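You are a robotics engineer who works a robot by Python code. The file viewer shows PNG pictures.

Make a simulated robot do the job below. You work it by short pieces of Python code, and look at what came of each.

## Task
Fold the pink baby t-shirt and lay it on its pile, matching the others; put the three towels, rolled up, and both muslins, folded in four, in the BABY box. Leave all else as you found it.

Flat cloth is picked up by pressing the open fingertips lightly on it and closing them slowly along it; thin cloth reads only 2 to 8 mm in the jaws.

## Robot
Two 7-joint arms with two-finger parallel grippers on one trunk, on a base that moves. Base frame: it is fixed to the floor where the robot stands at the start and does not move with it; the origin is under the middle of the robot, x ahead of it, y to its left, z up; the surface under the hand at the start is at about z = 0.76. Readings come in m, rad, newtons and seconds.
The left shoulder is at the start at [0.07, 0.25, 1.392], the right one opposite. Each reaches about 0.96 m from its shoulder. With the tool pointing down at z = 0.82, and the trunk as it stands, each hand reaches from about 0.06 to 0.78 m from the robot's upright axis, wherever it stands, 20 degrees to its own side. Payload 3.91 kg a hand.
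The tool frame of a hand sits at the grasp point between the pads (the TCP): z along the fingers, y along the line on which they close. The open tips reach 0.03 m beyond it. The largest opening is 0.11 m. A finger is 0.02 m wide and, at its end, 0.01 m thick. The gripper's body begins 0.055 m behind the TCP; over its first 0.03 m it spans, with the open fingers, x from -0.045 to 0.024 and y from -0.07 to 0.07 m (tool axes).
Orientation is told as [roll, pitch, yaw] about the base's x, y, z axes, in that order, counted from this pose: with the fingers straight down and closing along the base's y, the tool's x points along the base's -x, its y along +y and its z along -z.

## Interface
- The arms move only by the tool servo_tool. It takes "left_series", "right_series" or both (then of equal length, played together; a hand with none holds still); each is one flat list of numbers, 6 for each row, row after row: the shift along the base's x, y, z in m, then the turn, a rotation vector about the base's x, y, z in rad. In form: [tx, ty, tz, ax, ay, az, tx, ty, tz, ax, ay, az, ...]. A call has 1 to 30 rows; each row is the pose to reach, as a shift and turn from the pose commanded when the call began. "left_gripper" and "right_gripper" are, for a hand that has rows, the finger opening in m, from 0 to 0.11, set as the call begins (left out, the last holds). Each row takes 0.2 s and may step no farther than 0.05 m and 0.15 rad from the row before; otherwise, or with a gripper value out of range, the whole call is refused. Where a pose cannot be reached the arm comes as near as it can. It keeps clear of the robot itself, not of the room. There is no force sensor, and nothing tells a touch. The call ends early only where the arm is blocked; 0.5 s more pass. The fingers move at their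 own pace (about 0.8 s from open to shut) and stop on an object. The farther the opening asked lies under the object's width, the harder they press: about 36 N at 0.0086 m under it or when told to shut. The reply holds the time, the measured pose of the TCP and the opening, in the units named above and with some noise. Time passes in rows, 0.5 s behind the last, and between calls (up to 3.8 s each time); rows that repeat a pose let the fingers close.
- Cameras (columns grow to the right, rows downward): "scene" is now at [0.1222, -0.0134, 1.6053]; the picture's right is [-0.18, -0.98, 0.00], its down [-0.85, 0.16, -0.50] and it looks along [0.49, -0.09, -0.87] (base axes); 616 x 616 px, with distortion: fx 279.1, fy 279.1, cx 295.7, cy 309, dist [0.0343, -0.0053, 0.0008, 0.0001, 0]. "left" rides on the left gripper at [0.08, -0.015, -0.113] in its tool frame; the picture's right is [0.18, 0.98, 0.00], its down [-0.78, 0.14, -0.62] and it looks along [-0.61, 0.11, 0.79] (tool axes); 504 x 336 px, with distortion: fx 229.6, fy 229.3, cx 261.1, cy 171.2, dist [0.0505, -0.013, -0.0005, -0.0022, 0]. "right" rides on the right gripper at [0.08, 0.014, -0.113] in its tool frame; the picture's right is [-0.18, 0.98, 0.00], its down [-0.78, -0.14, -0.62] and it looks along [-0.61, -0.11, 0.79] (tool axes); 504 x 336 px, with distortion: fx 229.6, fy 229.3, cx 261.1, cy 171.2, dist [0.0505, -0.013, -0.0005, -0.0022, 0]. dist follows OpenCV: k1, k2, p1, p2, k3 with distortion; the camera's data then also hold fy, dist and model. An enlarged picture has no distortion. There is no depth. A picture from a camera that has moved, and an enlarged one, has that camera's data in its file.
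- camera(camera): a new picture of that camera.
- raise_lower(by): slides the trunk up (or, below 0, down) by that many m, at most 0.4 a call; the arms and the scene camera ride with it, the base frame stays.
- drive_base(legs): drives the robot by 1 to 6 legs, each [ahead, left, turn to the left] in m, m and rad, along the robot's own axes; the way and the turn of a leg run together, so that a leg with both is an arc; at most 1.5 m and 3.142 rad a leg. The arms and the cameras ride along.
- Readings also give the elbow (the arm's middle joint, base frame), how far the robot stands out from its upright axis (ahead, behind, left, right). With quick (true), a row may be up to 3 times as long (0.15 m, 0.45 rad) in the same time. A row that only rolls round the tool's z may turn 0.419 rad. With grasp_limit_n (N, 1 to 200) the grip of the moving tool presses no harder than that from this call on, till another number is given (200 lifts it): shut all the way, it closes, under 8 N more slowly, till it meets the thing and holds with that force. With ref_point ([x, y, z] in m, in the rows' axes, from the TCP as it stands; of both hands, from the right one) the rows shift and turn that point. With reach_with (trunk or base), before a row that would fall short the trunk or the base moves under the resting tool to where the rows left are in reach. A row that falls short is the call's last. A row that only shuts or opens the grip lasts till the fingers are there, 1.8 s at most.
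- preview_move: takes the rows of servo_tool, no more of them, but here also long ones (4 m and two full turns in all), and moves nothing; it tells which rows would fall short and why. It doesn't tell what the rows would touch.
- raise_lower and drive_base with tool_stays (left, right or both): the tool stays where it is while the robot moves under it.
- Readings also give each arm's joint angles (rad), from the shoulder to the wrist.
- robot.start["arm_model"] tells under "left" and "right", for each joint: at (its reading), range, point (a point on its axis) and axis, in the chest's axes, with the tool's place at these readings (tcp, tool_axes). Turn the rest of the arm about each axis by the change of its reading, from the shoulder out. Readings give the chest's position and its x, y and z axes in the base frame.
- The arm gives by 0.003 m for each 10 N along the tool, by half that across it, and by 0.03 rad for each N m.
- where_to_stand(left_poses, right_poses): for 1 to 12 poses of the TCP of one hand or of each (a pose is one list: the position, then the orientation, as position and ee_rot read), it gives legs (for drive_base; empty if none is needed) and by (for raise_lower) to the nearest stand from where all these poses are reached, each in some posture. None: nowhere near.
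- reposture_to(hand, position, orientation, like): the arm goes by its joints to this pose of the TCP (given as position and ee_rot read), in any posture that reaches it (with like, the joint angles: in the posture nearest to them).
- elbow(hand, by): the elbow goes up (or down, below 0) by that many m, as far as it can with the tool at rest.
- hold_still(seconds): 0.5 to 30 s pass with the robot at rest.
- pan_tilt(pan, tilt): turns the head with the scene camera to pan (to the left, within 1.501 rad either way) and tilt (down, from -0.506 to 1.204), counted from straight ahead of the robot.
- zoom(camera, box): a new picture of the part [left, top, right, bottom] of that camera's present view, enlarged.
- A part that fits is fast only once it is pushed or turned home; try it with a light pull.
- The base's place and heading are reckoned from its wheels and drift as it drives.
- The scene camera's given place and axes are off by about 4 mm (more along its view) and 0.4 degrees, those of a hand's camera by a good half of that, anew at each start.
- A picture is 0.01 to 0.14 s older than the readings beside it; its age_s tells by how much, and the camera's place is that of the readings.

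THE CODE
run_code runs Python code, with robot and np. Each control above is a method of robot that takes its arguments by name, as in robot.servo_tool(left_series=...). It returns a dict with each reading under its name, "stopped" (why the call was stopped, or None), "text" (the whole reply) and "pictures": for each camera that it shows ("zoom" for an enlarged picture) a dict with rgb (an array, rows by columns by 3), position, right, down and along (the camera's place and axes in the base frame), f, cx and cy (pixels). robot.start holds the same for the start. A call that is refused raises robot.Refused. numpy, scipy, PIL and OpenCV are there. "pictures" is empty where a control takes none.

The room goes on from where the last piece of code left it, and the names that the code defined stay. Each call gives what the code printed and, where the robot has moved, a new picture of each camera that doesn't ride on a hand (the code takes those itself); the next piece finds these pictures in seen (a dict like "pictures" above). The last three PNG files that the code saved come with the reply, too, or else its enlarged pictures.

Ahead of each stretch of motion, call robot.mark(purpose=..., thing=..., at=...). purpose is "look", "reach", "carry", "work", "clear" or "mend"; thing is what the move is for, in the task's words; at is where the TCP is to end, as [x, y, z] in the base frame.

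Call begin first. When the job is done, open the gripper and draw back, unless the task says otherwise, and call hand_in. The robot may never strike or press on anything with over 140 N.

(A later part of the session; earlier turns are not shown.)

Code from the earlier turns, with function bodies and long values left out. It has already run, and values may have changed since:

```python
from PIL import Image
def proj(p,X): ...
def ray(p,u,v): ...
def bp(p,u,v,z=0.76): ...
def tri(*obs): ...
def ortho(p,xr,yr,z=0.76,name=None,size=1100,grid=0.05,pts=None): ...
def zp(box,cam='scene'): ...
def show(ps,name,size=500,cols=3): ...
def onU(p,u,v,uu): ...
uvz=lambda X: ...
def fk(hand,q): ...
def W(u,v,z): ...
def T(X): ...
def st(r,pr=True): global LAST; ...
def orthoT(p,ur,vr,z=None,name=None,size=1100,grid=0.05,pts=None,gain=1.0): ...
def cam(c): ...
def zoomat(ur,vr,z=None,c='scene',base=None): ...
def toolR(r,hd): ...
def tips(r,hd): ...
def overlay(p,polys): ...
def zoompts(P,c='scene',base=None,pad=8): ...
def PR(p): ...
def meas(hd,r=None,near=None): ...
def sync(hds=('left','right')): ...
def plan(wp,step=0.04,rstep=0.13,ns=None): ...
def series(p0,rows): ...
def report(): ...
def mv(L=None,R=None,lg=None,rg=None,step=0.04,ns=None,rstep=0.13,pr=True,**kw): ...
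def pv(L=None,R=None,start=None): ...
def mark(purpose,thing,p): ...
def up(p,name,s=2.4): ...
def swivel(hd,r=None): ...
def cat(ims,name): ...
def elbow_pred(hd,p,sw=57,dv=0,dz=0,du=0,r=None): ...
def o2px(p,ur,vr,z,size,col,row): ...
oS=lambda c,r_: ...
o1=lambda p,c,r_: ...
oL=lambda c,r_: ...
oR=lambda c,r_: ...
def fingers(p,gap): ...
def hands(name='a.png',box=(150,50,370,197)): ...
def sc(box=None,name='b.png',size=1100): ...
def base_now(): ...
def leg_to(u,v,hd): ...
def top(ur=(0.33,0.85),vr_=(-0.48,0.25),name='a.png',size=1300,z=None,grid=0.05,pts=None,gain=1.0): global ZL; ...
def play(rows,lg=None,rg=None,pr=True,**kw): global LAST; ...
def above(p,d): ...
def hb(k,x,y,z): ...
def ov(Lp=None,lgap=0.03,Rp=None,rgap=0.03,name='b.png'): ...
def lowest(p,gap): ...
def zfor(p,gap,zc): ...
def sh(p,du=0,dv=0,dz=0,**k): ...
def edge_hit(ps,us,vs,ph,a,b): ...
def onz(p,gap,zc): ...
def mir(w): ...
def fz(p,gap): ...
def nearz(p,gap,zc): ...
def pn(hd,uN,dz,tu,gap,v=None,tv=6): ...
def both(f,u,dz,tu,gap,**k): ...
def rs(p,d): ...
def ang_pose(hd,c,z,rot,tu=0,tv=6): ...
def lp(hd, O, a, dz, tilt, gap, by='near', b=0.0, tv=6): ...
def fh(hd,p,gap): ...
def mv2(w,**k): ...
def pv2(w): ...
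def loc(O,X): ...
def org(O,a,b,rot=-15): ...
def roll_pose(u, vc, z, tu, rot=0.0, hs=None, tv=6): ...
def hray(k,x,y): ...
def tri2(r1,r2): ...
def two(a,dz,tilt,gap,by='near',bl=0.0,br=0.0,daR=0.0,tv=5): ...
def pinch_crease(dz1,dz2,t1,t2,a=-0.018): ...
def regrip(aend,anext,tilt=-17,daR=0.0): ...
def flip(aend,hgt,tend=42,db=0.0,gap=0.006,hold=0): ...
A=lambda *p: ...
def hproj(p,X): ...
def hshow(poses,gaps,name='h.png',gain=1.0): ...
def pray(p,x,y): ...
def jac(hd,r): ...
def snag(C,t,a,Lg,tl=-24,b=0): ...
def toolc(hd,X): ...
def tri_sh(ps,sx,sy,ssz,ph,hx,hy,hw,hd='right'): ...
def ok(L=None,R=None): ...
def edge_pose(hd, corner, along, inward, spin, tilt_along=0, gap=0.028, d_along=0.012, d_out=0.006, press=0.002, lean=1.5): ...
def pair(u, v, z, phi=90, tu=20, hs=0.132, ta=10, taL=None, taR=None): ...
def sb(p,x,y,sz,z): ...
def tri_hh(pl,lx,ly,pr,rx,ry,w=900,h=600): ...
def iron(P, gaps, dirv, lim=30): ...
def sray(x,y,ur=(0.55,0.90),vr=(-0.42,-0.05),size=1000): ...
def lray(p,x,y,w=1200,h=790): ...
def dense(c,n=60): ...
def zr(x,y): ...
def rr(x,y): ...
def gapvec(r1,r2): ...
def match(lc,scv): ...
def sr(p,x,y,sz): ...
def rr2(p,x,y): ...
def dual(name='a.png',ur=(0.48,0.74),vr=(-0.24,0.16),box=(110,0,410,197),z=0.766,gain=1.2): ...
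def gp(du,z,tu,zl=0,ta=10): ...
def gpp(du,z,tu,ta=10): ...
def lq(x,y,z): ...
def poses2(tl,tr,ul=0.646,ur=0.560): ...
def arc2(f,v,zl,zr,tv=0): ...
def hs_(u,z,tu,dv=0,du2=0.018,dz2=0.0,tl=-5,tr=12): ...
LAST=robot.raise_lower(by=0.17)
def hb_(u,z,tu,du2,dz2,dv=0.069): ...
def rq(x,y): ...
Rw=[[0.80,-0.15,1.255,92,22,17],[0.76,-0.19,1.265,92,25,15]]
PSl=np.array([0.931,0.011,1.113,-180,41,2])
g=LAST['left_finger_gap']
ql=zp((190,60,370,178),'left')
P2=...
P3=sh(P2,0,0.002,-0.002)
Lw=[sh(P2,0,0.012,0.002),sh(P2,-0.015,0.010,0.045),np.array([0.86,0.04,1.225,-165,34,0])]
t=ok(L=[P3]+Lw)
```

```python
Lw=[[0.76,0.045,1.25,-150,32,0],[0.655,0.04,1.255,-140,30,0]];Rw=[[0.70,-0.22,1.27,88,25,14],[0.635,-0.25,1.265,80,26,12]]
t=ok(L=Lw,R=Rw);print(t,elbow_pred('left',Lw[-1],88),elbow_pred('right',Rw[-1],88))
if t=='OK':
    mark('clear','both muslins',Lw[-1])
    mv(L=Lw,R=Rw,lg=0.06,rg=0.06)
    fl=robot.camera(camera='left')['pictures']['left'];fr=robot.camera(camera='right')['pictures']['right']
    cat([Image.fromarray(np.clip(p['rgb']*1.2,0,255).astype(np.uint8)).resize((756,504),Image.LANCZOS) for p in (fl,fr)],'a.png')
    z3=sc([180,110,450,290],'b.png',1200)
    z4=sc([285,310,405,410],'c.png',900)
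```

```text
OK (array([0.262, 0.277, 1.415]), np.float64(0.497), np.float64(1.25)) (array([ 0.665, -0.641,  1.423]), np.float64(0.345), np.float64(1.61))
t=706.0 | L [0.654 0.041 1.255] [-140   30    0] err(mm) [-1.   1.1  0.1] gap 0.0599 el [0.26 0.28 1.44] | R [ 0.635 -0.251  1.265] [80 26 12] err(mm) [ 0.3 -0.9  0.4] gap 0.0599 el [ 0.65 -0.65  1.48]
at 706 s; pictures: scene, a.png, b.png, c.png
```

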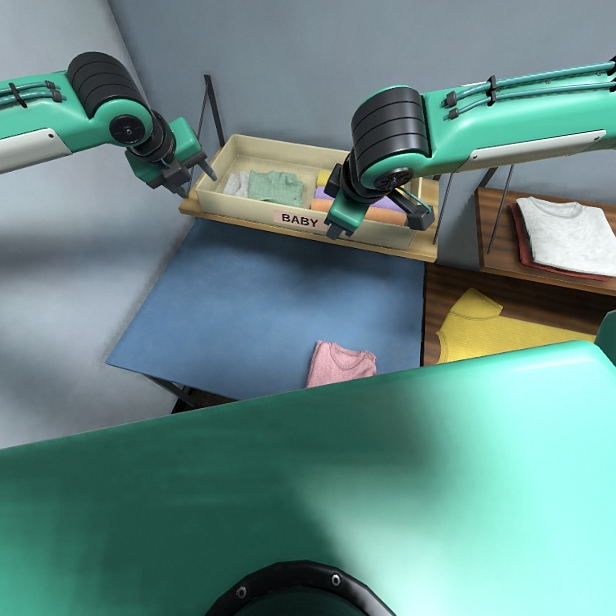

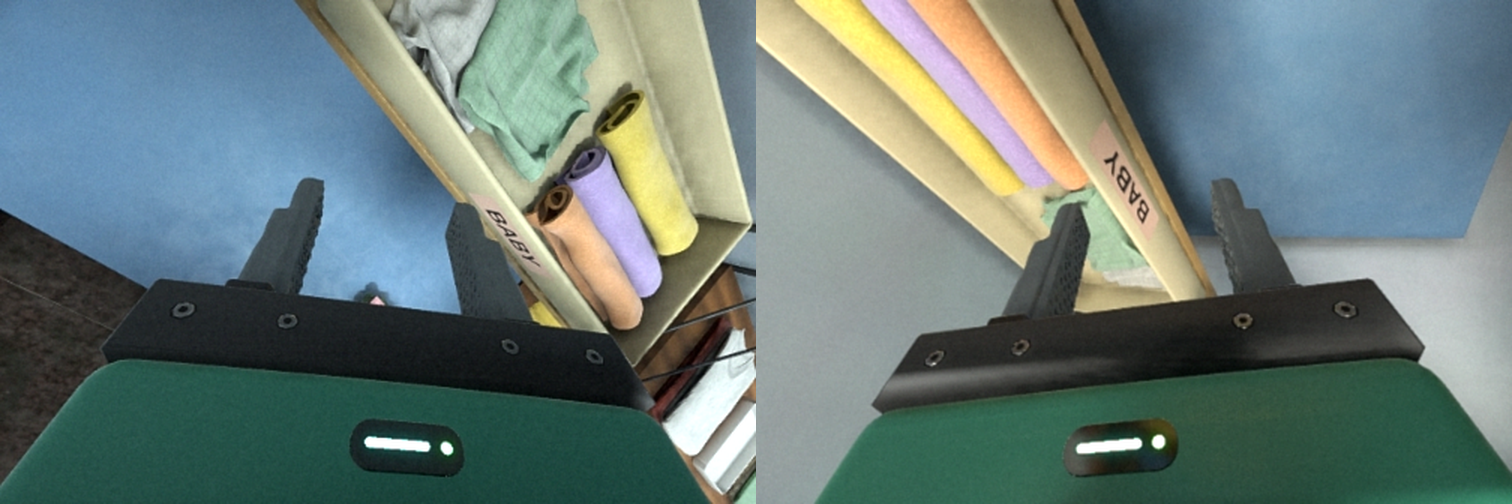

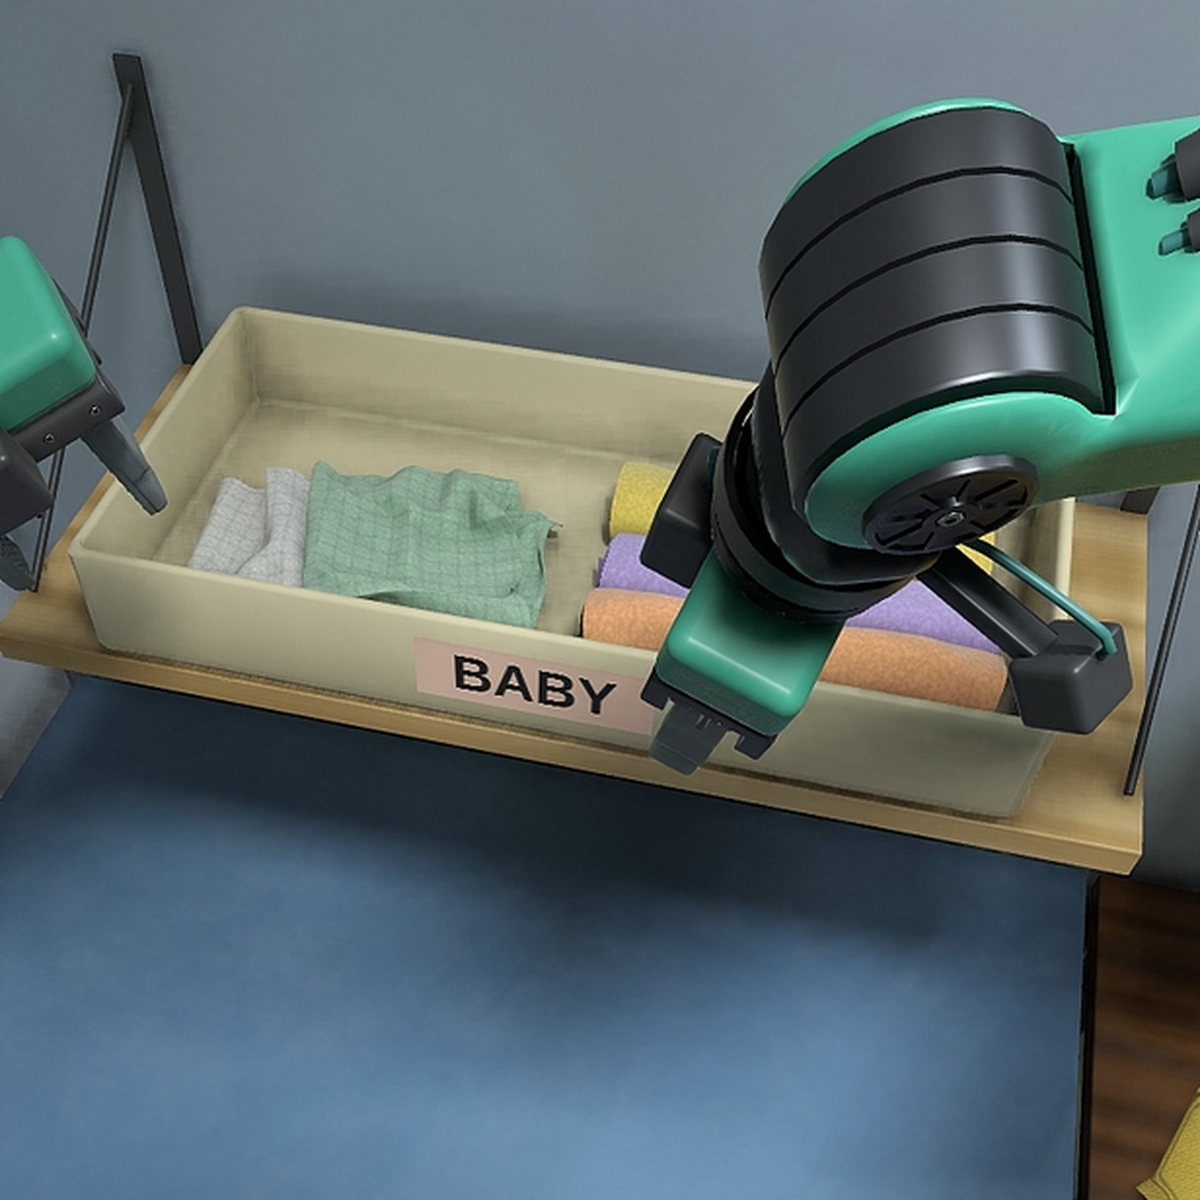

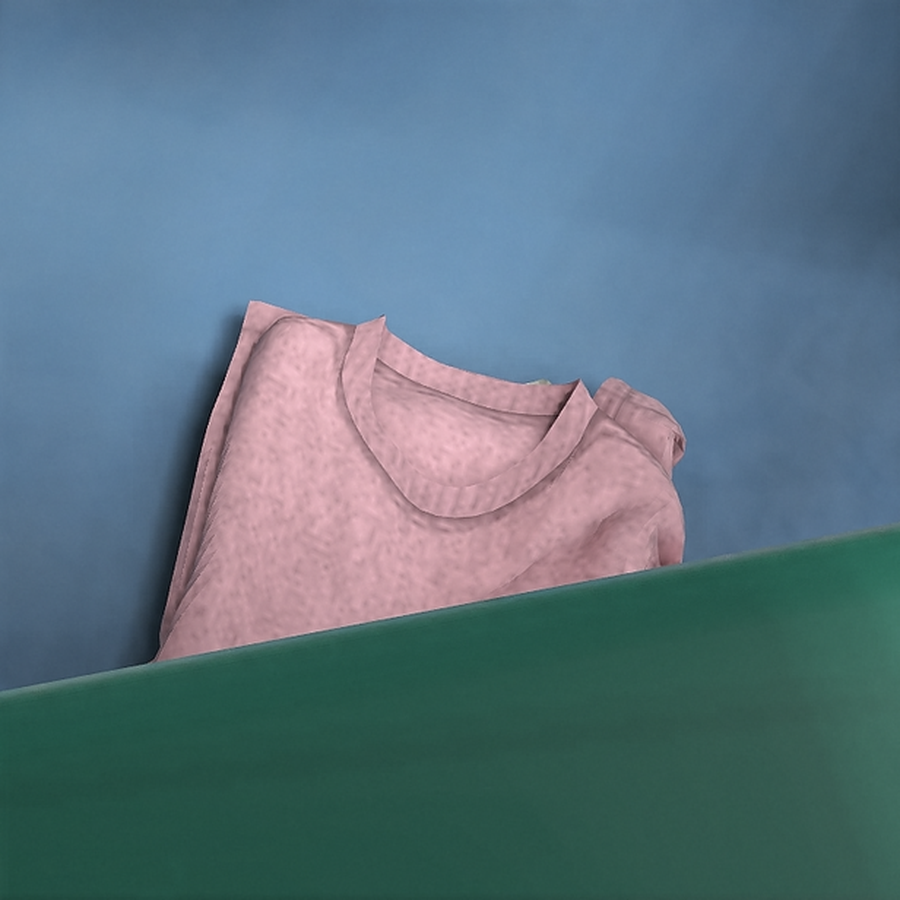

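```python
a=zp((235,0,405,125),'left');Image.fromarray(np.clip(a['rgb']*1.3,0,255).astype(np.uint8)).resize((1200,790),Image.LANCZOS).save('a.png')
b=zp((290,45,504,230),'left');Image.fromarray(np.clip(b['rgb']*1.2,0,255).astype(np.uint8)).resize((1200,790),Image.LANCZOS).save('b.png')
report()
```

```text
t=706.0 | L [0.654 0.041 1.255] [-140   30    0] err(mm) [-1.   1.1  0.1] gap 0.0599 el [0.26 0.28 1.44] | R [ 0.635 -0.251  1.265] [80 26 12] err(mm) [ 0.3 -0.9  0.4] gap 0.0599 el [ 0.65 -0.65  1.48]
at 706 s; pictures: a.png, b.png
```

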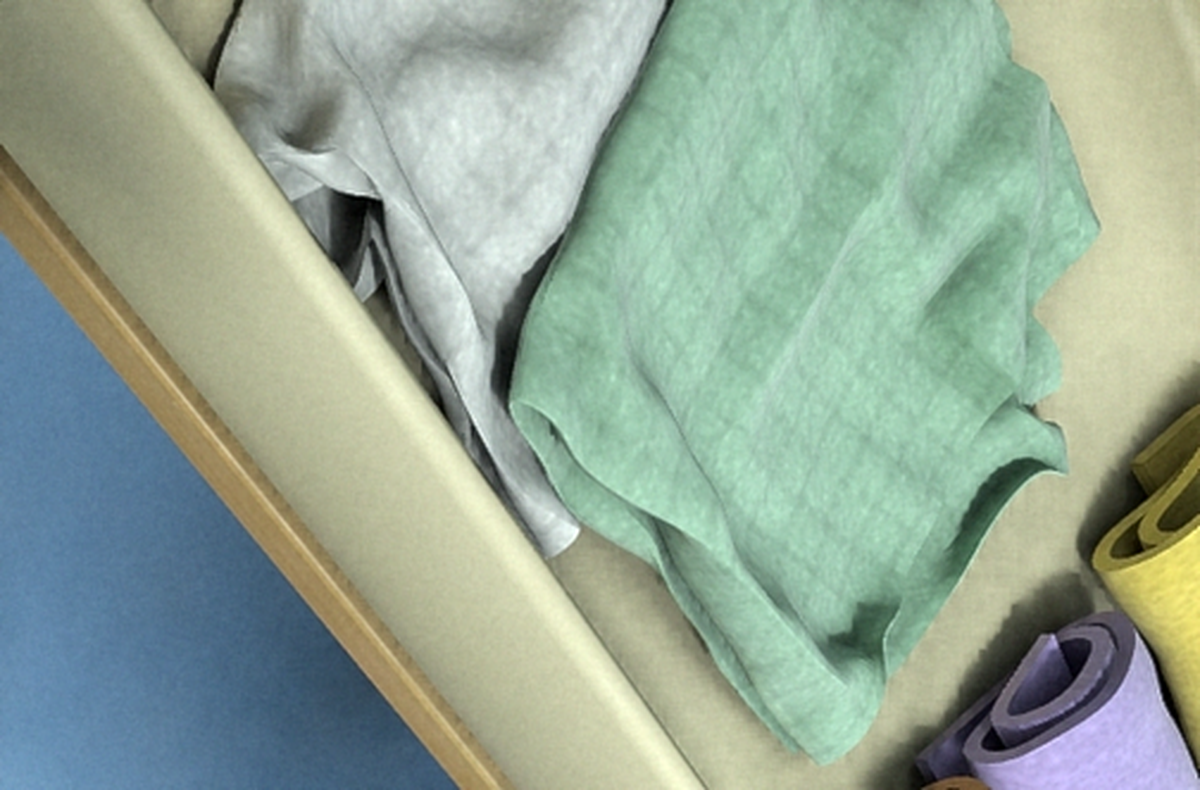

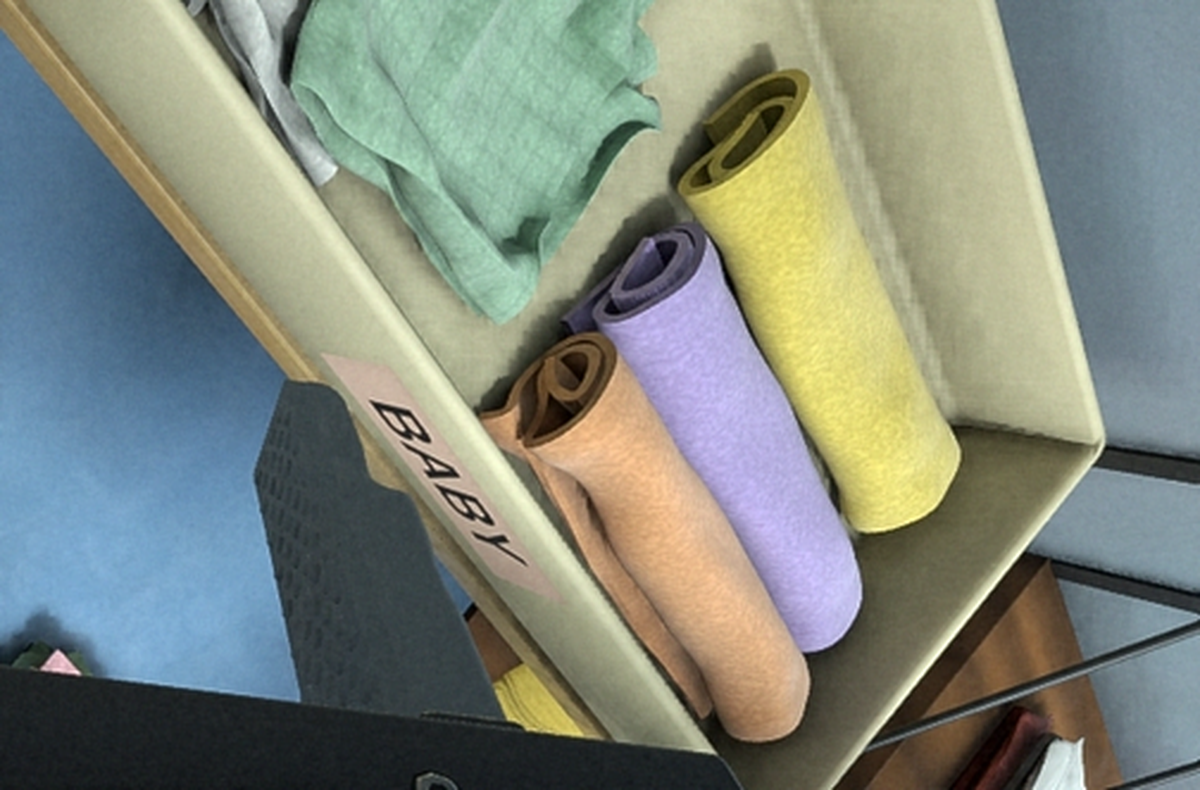

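Request:
hand_in()

```text
Handed in.
```

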